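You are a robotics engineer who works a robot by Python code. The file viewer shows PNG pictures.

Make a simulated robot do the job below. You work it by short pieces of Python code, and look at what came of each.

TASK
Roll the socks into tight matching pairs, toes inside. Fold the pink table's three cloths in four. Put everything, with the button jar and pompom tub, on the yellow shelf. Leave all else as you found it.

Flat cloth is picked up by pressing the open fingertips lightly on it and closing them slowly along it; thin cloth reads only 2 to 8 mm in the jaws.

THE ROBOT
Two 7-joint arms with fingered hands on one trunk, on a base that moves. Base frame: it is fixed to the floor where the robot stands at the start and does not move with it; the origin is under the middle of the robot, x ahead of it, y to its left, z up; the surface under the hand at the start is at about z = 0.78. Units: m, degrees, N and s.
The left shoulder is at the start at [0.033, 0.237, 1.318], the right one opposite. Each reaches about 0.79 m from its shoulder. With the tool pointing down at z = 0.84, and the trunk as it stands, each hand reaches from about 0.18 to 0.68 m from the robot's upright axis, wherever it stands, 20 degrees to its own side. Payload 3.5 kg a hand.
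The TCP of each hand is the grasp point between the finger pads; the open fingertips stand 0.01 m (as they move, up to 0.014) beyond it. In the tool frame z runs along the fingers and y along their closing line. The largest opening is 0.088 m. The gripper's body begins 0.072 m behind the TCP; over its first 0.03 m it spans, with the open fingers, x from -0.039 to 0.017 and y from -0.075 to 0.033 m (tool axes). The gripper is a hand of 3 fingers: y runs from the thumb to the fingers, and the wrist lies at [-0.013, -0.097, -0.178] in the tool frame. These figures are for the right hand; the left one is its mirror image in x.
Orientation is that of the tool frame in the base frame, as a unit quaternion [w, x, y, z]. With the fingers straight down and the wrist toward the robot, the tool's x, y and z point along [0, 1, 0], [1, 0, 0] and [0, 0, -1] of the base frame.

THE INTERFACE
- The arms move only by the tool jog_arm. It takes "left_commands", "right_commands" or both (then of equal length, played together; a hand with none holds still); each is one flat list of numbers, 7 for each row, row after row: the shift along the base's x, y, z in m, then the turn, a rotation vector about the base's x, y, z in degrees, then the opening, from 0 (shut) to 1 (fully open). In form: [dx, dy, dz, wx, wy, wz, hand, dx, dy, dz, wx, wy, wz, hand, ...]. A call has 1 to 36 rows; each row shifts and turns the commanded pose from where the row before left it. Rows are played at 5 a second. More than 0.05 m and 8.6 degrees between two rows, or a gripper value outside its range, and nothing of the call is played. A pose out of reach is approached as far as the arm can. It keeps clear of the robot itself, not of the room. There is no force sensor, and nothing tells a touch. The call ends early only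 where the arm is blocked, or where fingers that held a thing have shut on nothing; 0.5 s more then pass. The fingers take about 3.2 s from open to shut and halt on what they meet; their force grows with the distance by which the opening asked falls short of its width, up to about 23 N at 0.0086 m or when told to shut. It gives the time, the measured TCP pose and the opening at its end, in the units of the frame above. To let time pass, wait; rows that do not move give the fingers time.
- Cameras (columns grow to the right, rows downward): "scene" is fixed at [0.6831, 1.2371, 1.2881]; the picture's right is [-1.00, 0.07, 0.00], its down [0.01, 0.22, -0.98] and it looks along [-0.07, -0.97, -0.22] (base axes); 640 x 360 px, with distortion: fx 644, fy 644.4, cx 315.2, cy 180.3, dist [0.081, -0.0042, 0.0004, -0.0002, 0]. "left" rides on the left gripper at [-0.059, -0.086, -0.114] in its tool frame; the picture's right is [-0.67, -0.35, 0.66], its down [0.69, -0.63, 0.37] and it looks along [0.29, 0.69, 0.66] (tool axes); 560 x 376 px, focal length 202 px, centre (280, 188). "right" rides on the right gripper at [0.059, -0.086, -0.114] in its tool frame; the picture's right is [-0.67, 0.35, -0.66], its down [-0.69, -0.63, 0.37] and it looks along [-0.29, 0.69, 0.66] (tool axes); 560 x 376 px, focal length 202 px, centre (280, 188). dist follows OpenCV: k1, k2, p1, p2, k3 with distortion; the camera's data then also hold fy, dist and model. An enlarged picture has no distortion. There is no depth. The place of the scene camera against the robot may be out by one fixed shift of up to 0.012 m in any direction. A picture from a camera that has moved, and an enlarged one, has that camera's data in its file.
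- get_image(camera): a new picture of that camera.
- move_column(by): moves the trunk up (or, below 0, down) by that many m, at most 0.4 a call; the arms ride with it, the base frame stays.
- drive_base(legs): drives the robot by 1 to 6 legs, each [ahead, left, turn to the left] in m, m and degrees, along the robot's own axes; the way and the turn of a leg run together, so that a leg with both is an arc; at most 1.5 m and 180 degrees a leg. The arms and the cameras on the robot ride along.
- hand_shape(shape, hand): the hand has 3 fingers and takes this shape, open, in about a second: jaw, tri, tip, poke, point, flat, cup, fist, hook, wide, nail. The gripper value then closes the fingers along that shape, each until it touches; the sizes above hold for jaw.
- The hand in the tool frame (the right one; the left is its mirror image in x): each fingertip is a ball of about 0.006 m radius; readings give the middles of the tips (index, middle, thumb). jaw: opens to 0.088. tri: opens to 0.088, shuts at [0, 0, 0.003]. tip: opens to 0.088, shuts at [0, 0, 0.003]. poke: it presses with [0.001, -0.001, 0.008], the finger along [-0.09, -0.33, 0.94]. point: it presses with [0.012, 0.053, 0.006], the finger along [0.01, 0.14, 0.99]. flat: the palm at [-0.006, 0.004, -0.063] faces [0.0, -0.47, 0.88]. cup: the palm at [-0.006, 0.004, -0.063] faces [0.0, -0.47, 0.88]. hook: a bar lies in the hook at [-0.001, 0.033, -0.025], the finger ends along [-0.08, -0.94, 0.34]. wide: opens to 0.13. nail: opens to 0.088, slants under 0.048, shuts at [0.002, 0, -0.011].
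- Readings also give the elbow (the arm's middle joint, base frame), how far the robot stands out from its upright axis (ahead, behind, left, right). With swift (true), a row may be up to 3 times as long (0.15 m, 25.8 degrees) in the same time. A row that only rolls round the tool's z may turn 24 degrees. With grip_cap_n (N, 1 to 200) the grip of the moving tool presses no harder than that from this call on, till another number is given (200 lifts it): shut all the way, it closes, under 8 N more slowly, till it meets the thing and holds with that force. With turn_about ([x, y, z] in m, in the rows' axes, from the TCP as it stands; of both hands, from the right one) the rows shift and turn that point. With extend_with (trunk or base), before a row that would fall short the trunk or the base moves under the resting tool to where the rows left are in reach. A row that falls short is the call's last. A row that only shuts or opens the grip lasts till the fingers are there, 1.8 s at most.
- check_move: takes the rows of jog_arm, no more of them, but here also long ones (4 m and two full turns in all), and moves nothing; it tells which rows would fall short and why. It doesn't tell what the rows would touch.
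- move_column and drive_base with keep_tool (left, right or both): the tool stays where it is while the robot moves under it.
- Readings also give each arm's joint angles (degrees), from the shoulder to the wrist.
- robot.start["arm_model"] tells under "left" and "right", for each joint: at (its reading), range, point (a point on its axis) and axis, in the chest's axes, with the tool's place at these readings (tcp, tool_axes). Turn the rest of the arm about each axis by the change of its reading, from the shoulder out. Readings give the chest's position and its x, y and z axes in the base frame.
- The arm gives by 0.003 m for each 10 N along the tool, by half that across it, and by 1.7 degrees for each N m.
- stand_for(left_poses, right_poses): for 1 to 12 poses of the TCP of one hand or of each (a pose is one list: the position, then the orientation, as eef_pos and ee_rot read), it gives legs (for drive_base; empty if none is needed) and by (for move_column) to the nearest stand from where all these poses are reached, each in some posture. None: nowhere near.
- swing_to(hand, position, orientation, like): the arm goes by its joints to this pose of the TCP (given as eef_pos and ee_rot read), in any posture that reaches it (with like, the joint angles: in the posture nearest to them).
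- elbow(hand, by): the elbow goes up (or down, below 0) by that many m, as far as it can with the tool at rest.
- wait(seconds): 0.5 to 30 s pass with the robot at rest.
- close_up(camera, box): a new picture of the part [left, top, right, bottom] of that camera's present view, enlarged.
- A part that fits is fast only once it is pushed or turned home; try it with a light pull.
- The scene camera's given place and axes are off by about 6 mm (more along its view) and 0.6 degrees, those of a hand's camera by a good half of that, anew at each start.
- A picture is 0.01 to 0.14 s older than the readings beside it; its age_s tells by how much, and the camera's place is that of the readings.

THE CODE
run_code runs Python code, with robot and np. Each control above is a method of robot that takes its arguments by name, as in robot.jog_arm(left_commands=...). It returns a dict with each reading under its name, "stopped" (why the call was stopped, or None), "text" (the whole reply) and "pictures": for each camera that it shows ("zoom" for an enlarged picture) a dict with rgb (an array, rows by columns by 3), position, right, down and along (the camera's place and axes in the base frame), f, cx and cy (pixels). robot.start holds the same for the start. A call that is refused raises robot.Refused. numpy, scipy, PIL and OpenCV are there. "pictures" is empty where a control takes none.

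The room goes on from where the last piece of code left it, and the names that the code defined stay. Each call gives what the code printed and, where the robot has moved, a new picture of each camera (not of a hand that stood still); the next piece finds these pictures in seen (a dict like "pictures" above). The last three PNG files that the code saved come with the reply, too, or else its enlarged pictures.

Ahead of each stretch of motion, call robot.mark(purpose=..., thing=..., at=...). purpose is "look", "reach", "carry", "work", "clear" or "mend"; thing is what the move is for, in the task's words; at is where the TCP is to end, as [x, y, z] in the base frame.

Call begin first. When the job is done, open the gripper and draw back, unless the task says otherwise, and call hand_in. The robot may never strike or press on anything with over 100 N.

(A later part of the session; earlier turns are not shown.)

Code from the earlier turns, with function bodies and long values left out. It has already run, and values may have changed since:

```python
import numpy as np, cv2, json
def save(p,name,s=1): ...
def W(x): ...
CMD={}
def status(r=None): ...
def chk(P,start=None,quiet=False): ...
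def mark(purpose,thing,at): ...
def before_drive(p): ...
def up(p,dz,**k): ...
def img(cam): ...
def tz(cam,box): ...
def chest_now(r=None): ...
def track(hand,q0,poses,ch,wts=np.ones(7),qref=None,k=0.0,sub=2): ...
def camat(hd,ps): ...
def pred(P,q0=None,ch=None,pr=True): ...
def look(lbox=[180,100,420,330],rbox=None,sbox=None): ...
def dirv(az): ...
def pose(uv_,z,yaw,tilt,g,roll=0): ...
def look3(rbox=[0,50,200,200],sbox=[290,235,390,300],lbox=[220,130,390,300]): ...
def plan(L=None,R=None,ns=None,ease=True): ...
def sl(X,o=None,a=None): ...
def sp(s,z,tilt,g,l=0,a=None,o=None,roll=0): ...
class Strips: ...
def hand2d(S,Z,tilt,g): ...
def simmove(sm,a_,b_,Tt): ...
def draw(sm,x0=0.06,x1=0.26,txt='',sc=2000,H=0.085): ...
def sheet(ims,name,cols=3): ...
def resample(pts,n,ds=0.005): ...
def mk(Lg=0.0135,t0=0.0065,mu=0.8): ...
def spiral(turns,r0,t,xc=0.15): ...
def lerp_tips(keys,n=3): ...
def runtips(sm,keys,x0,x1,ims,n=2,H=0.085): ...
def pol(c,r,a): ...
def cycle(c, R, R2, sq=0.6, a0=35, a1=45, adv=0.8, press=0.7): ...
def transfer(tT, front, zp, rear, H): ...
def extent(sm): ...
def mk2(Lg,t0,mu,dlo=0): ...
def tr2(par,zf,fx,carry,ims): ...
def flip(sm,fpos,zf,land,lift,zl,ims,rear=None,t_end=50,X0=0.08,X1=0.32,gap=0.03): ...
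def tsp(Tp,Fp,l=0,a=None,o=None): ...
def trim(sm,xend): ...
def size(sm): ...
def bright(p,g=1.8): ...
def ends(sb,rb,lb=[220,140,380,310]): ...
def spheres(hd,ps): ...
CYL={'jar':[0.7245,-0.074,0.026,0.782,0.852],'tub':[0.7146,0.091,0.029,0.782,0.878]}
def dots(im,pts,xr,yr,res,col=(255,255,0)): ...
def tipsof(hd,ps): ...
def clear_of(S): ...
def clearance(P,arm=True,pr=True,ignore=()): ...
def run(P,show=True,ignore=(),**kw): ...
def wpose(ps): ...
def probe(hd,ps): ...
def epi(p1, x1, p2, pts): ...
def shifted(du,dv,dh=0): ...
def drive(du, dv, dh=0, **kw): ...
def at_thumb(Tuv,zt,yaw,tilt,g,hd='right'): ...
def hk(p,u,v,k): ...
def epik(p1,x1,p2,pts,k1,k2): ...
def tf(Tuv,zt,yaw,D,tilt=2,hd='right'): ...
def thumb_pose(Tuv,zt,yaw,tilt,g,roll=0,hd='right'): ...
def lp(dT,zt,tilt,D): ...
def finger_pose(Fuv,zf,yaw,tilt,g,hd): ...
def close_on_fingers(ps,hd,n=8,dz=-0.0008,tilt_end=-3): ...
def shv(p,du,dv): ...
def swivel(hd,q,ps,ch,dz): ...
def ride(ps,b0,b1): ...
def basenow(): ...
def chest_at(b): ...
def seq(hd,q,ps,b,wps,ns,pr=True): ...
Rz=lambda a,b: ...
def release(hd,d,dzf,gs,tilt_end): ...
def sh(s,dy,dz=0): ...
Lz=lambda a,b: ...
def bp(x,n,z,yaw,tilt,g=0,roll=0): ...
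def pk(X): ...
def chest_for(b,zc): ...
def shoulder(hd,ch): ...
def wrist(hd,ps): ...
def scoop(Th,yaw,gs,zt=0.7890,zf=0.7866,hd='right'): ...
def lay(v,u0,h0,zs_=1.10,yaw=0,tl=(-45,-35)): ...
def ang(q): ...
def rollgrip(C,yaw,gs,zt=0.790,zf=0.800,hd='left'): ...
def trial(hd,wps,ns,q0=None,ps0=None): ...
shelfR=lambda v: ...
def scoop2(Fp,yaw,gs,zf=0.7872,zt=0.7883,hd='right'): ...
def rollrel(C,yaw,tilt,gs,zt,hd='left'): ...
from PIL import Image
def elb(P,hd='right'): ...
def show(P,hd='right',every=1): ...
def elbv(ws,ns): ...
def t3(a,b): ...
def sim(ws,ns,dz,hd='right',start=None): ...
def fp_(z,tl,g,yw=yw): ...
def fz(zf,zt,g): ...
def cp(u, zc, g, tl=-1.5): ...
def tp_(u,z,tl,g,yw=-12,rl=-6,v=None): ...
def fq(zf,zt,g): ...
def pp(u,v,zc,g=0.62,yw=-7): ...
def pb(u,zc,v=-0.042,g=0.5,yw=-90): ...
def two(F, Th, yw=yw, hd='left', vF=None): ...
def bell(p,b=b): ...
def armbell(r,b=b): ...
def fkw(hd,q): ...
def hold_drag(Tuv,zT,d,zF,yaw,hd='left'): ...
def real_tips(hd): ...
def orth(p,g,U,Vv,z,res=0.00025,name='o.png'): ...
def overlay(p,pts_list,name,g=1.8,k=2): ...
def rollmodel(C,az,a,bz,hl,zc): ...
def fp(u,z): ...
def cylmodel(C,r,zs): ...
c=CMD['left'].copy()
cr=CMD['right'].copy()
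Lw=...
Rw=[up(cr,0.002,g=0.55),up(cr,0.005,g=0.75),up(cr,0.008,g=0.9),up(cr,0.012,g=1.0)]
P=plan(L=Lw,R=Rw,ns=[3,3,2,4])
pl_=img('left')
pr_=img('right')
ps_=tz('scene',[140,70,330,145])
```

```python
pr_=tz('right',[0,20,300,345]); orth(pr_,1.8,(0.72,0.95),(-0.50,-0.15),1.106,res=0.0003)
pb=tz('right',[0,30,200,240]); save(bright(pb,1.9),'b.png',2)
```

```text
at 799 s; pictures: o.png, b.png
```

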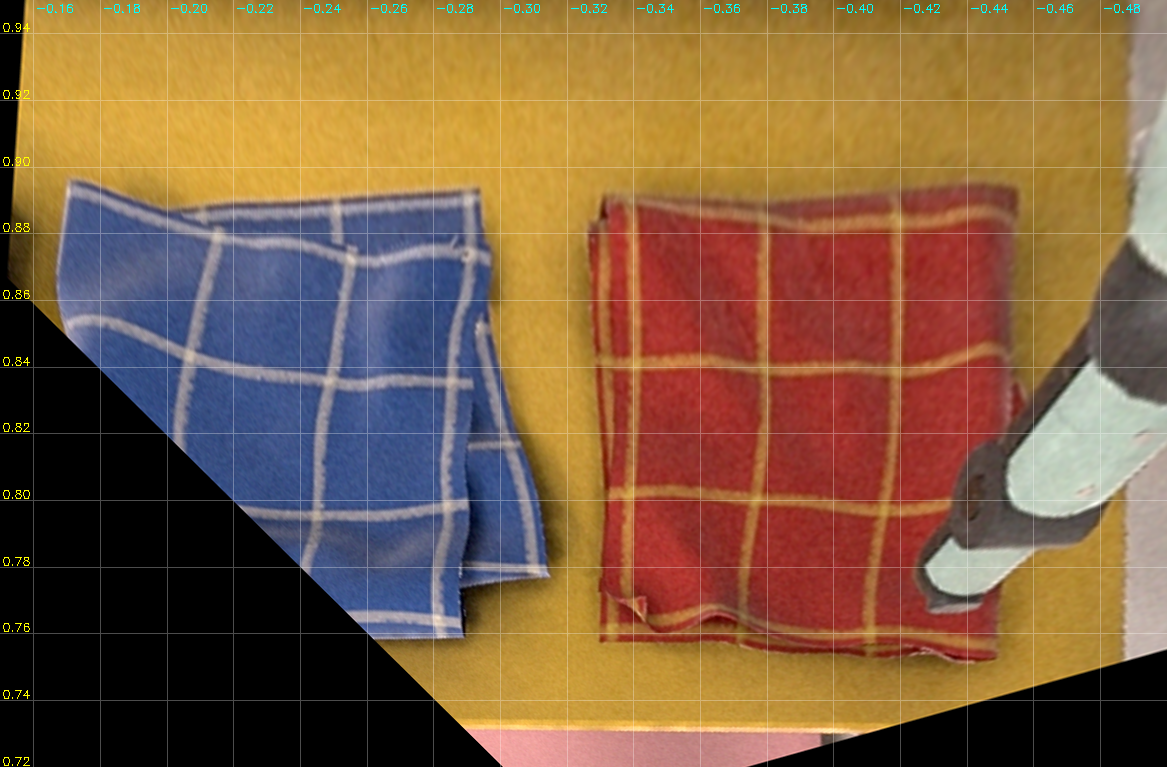

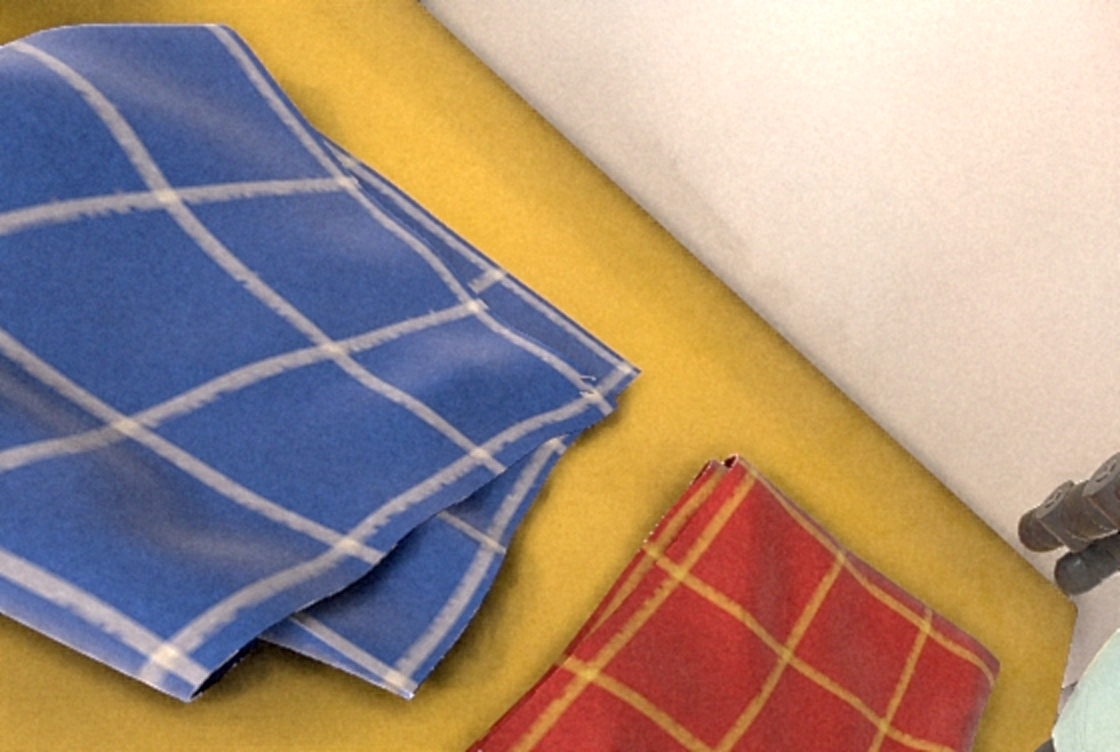

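```python
robot.mark(purpose='clear',thing='yellow shelf',at=[float(x) for x in W(np.array([0.64,0.10,1.235]))])
r=drive(-0.15,0.0,0)
status()
s0=robot.start['pictures']['scene']['rgb']; s1=robot.get_image(camera='scene')['pictures']['scene']['rgb']
Image.fromarray(np.clip(np.vstack([s0,s1]).astype(float)*1.4,0,255).astype(np.uint8)).resize((1280,1440),Image.BICUBIC).save('cmp.png')
ps_=tz('scene',[140,70,330,145]); save(bright(ps_,1.5),'s.png',2)
pl_=img('left'); save(bright(pl_,1.7),'l.png',2)
```

```text
t 801.3 base [ 0.014  -0.0234] -0.1 chest [ 0.0101 -0.0253  1.2079] trunk [-0.283, 0.171]
  left [0.6347 0.1    1.237 ] [-12.2 -18.3  -0.1] err mm [0. 0. 0.] gap 0.0794 elbow [0.355 0.295 1.173] q [75.6, 33.1, -18.8, 90.0, 72.3, -110.6, 63.8]
  right [ 0.6479 -0.3985  1.1925] [-6.1 -6.   0.1] err mm [0. 0. 0.] gap 0.0815 elbow [ 0.332 -0.393  1.153] q [67.8, 38.6, 7.3, 73.9, 67.0, -122.3, 47.9]
at 804 s; pictures: scene, right, left, cmp.png, s.png, l.png
```

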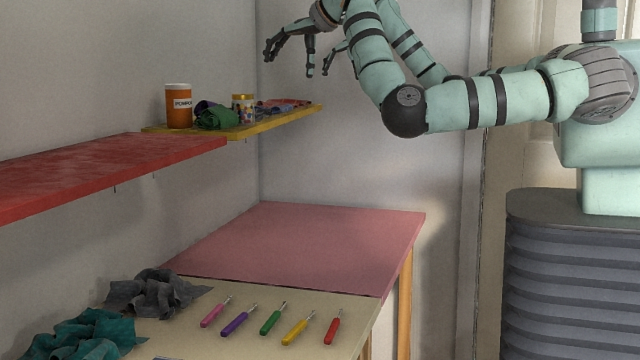

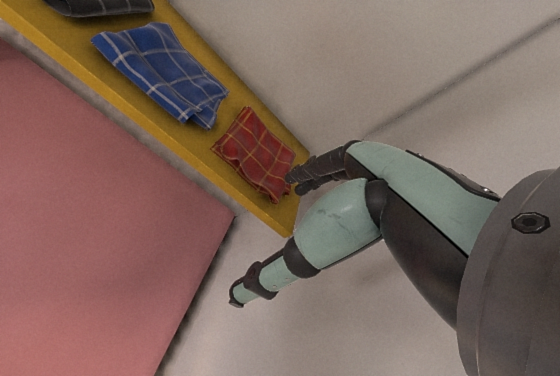

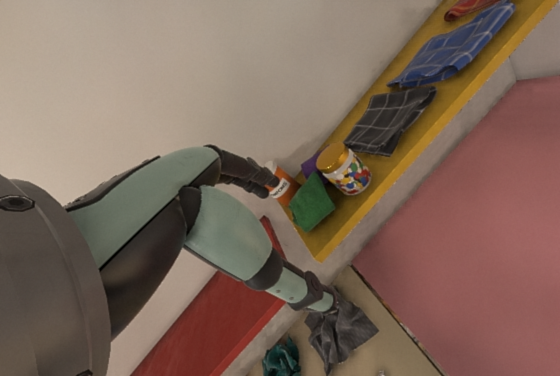

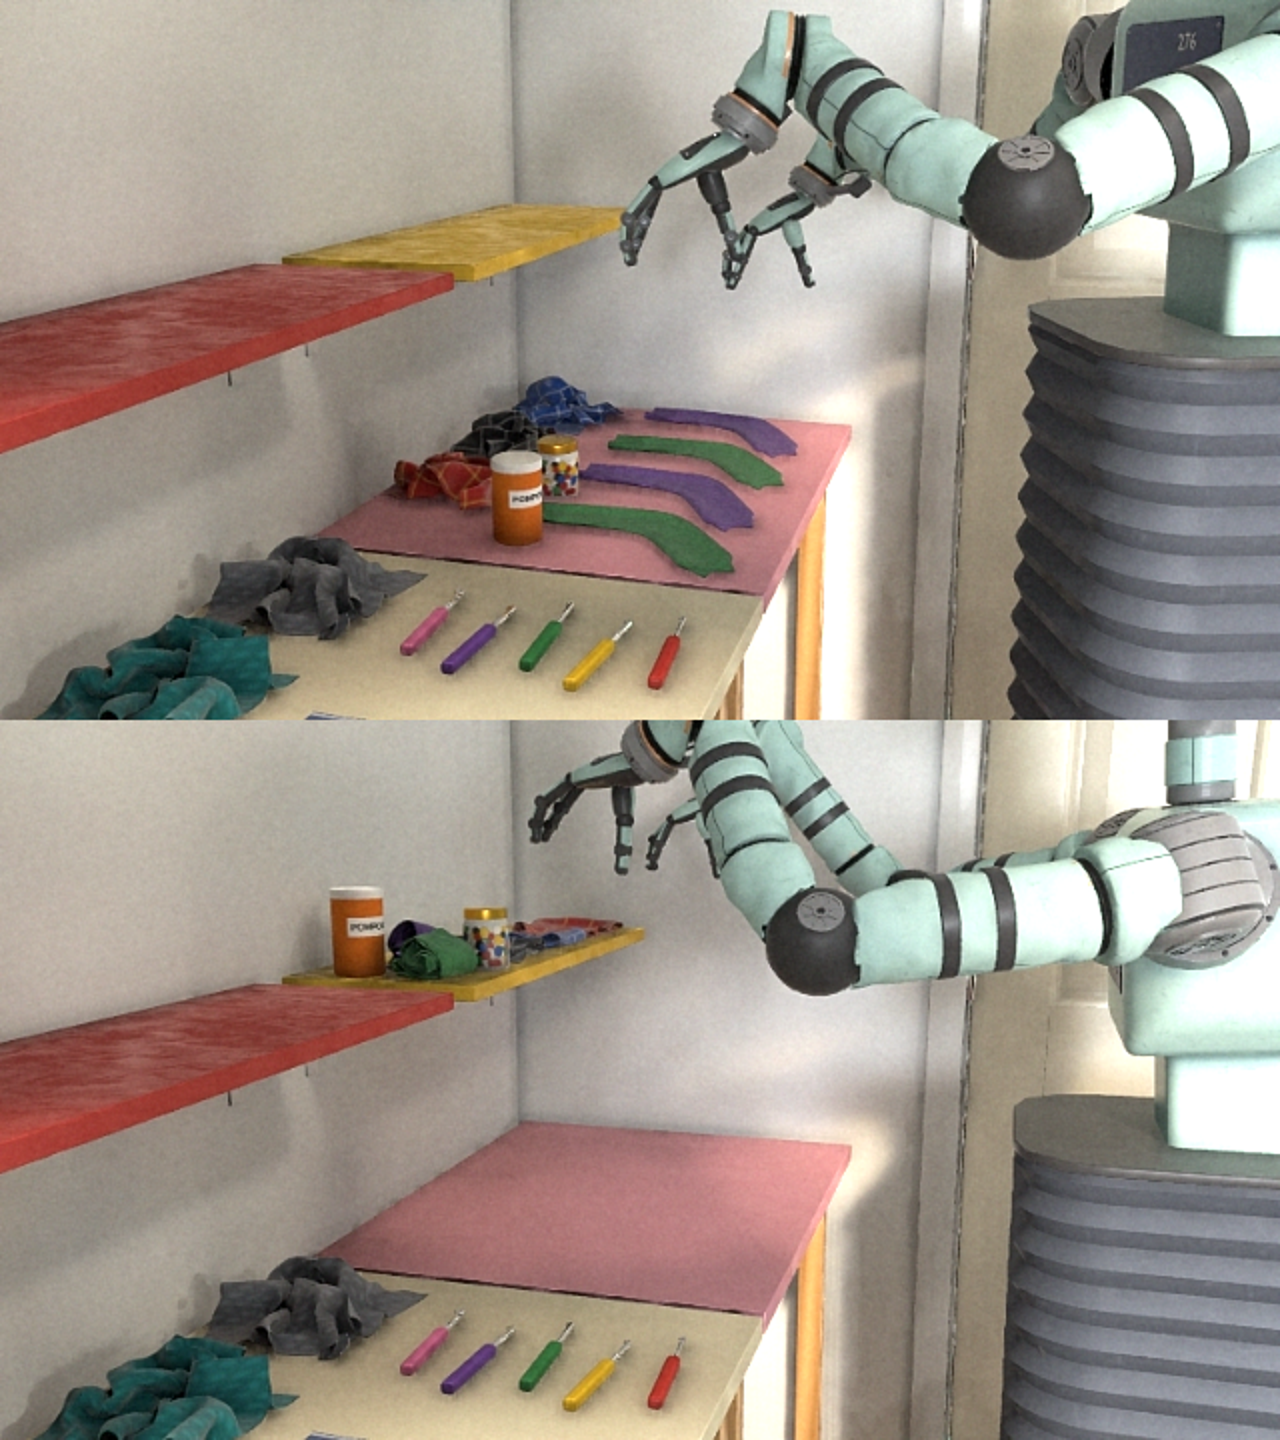

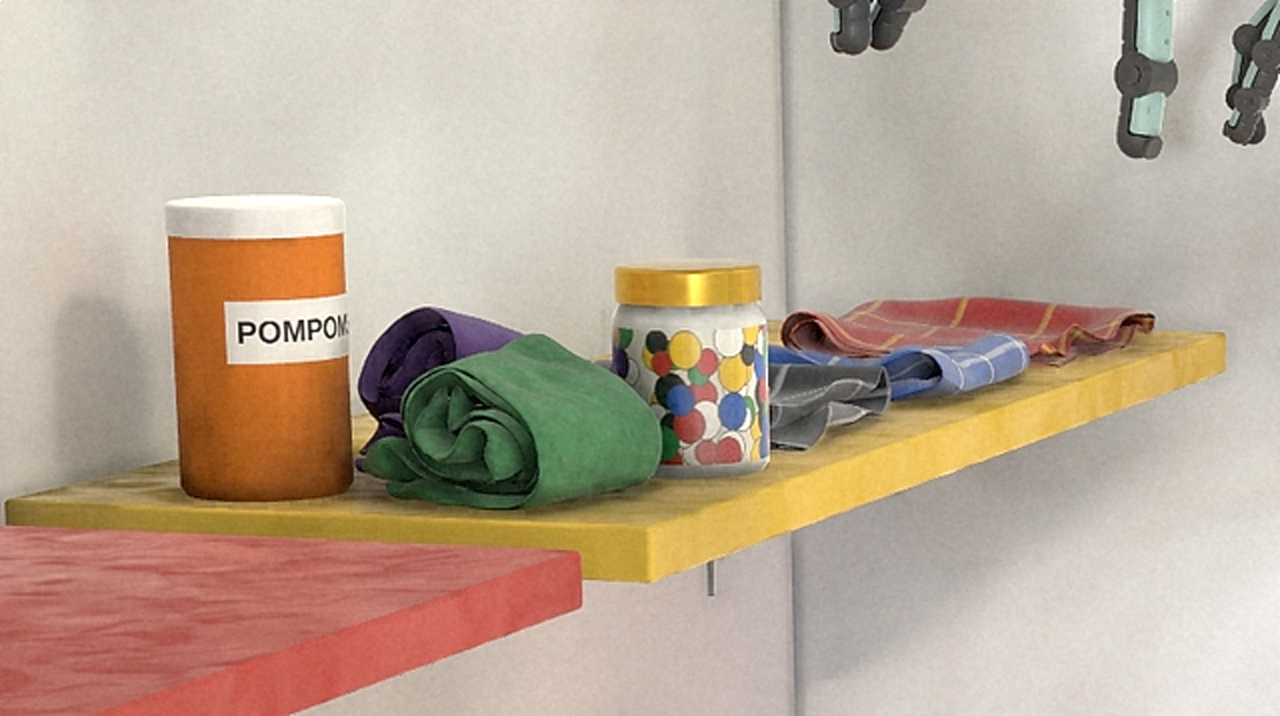

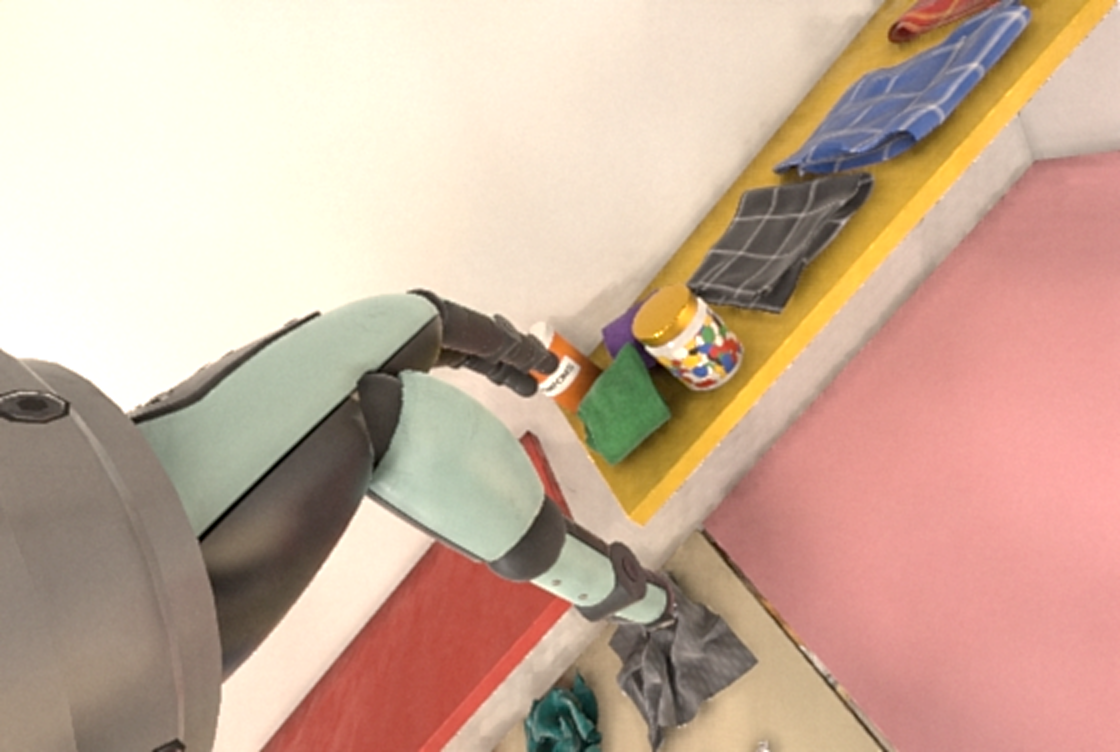

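Request:
hand_in()

```text
Handed in.
```

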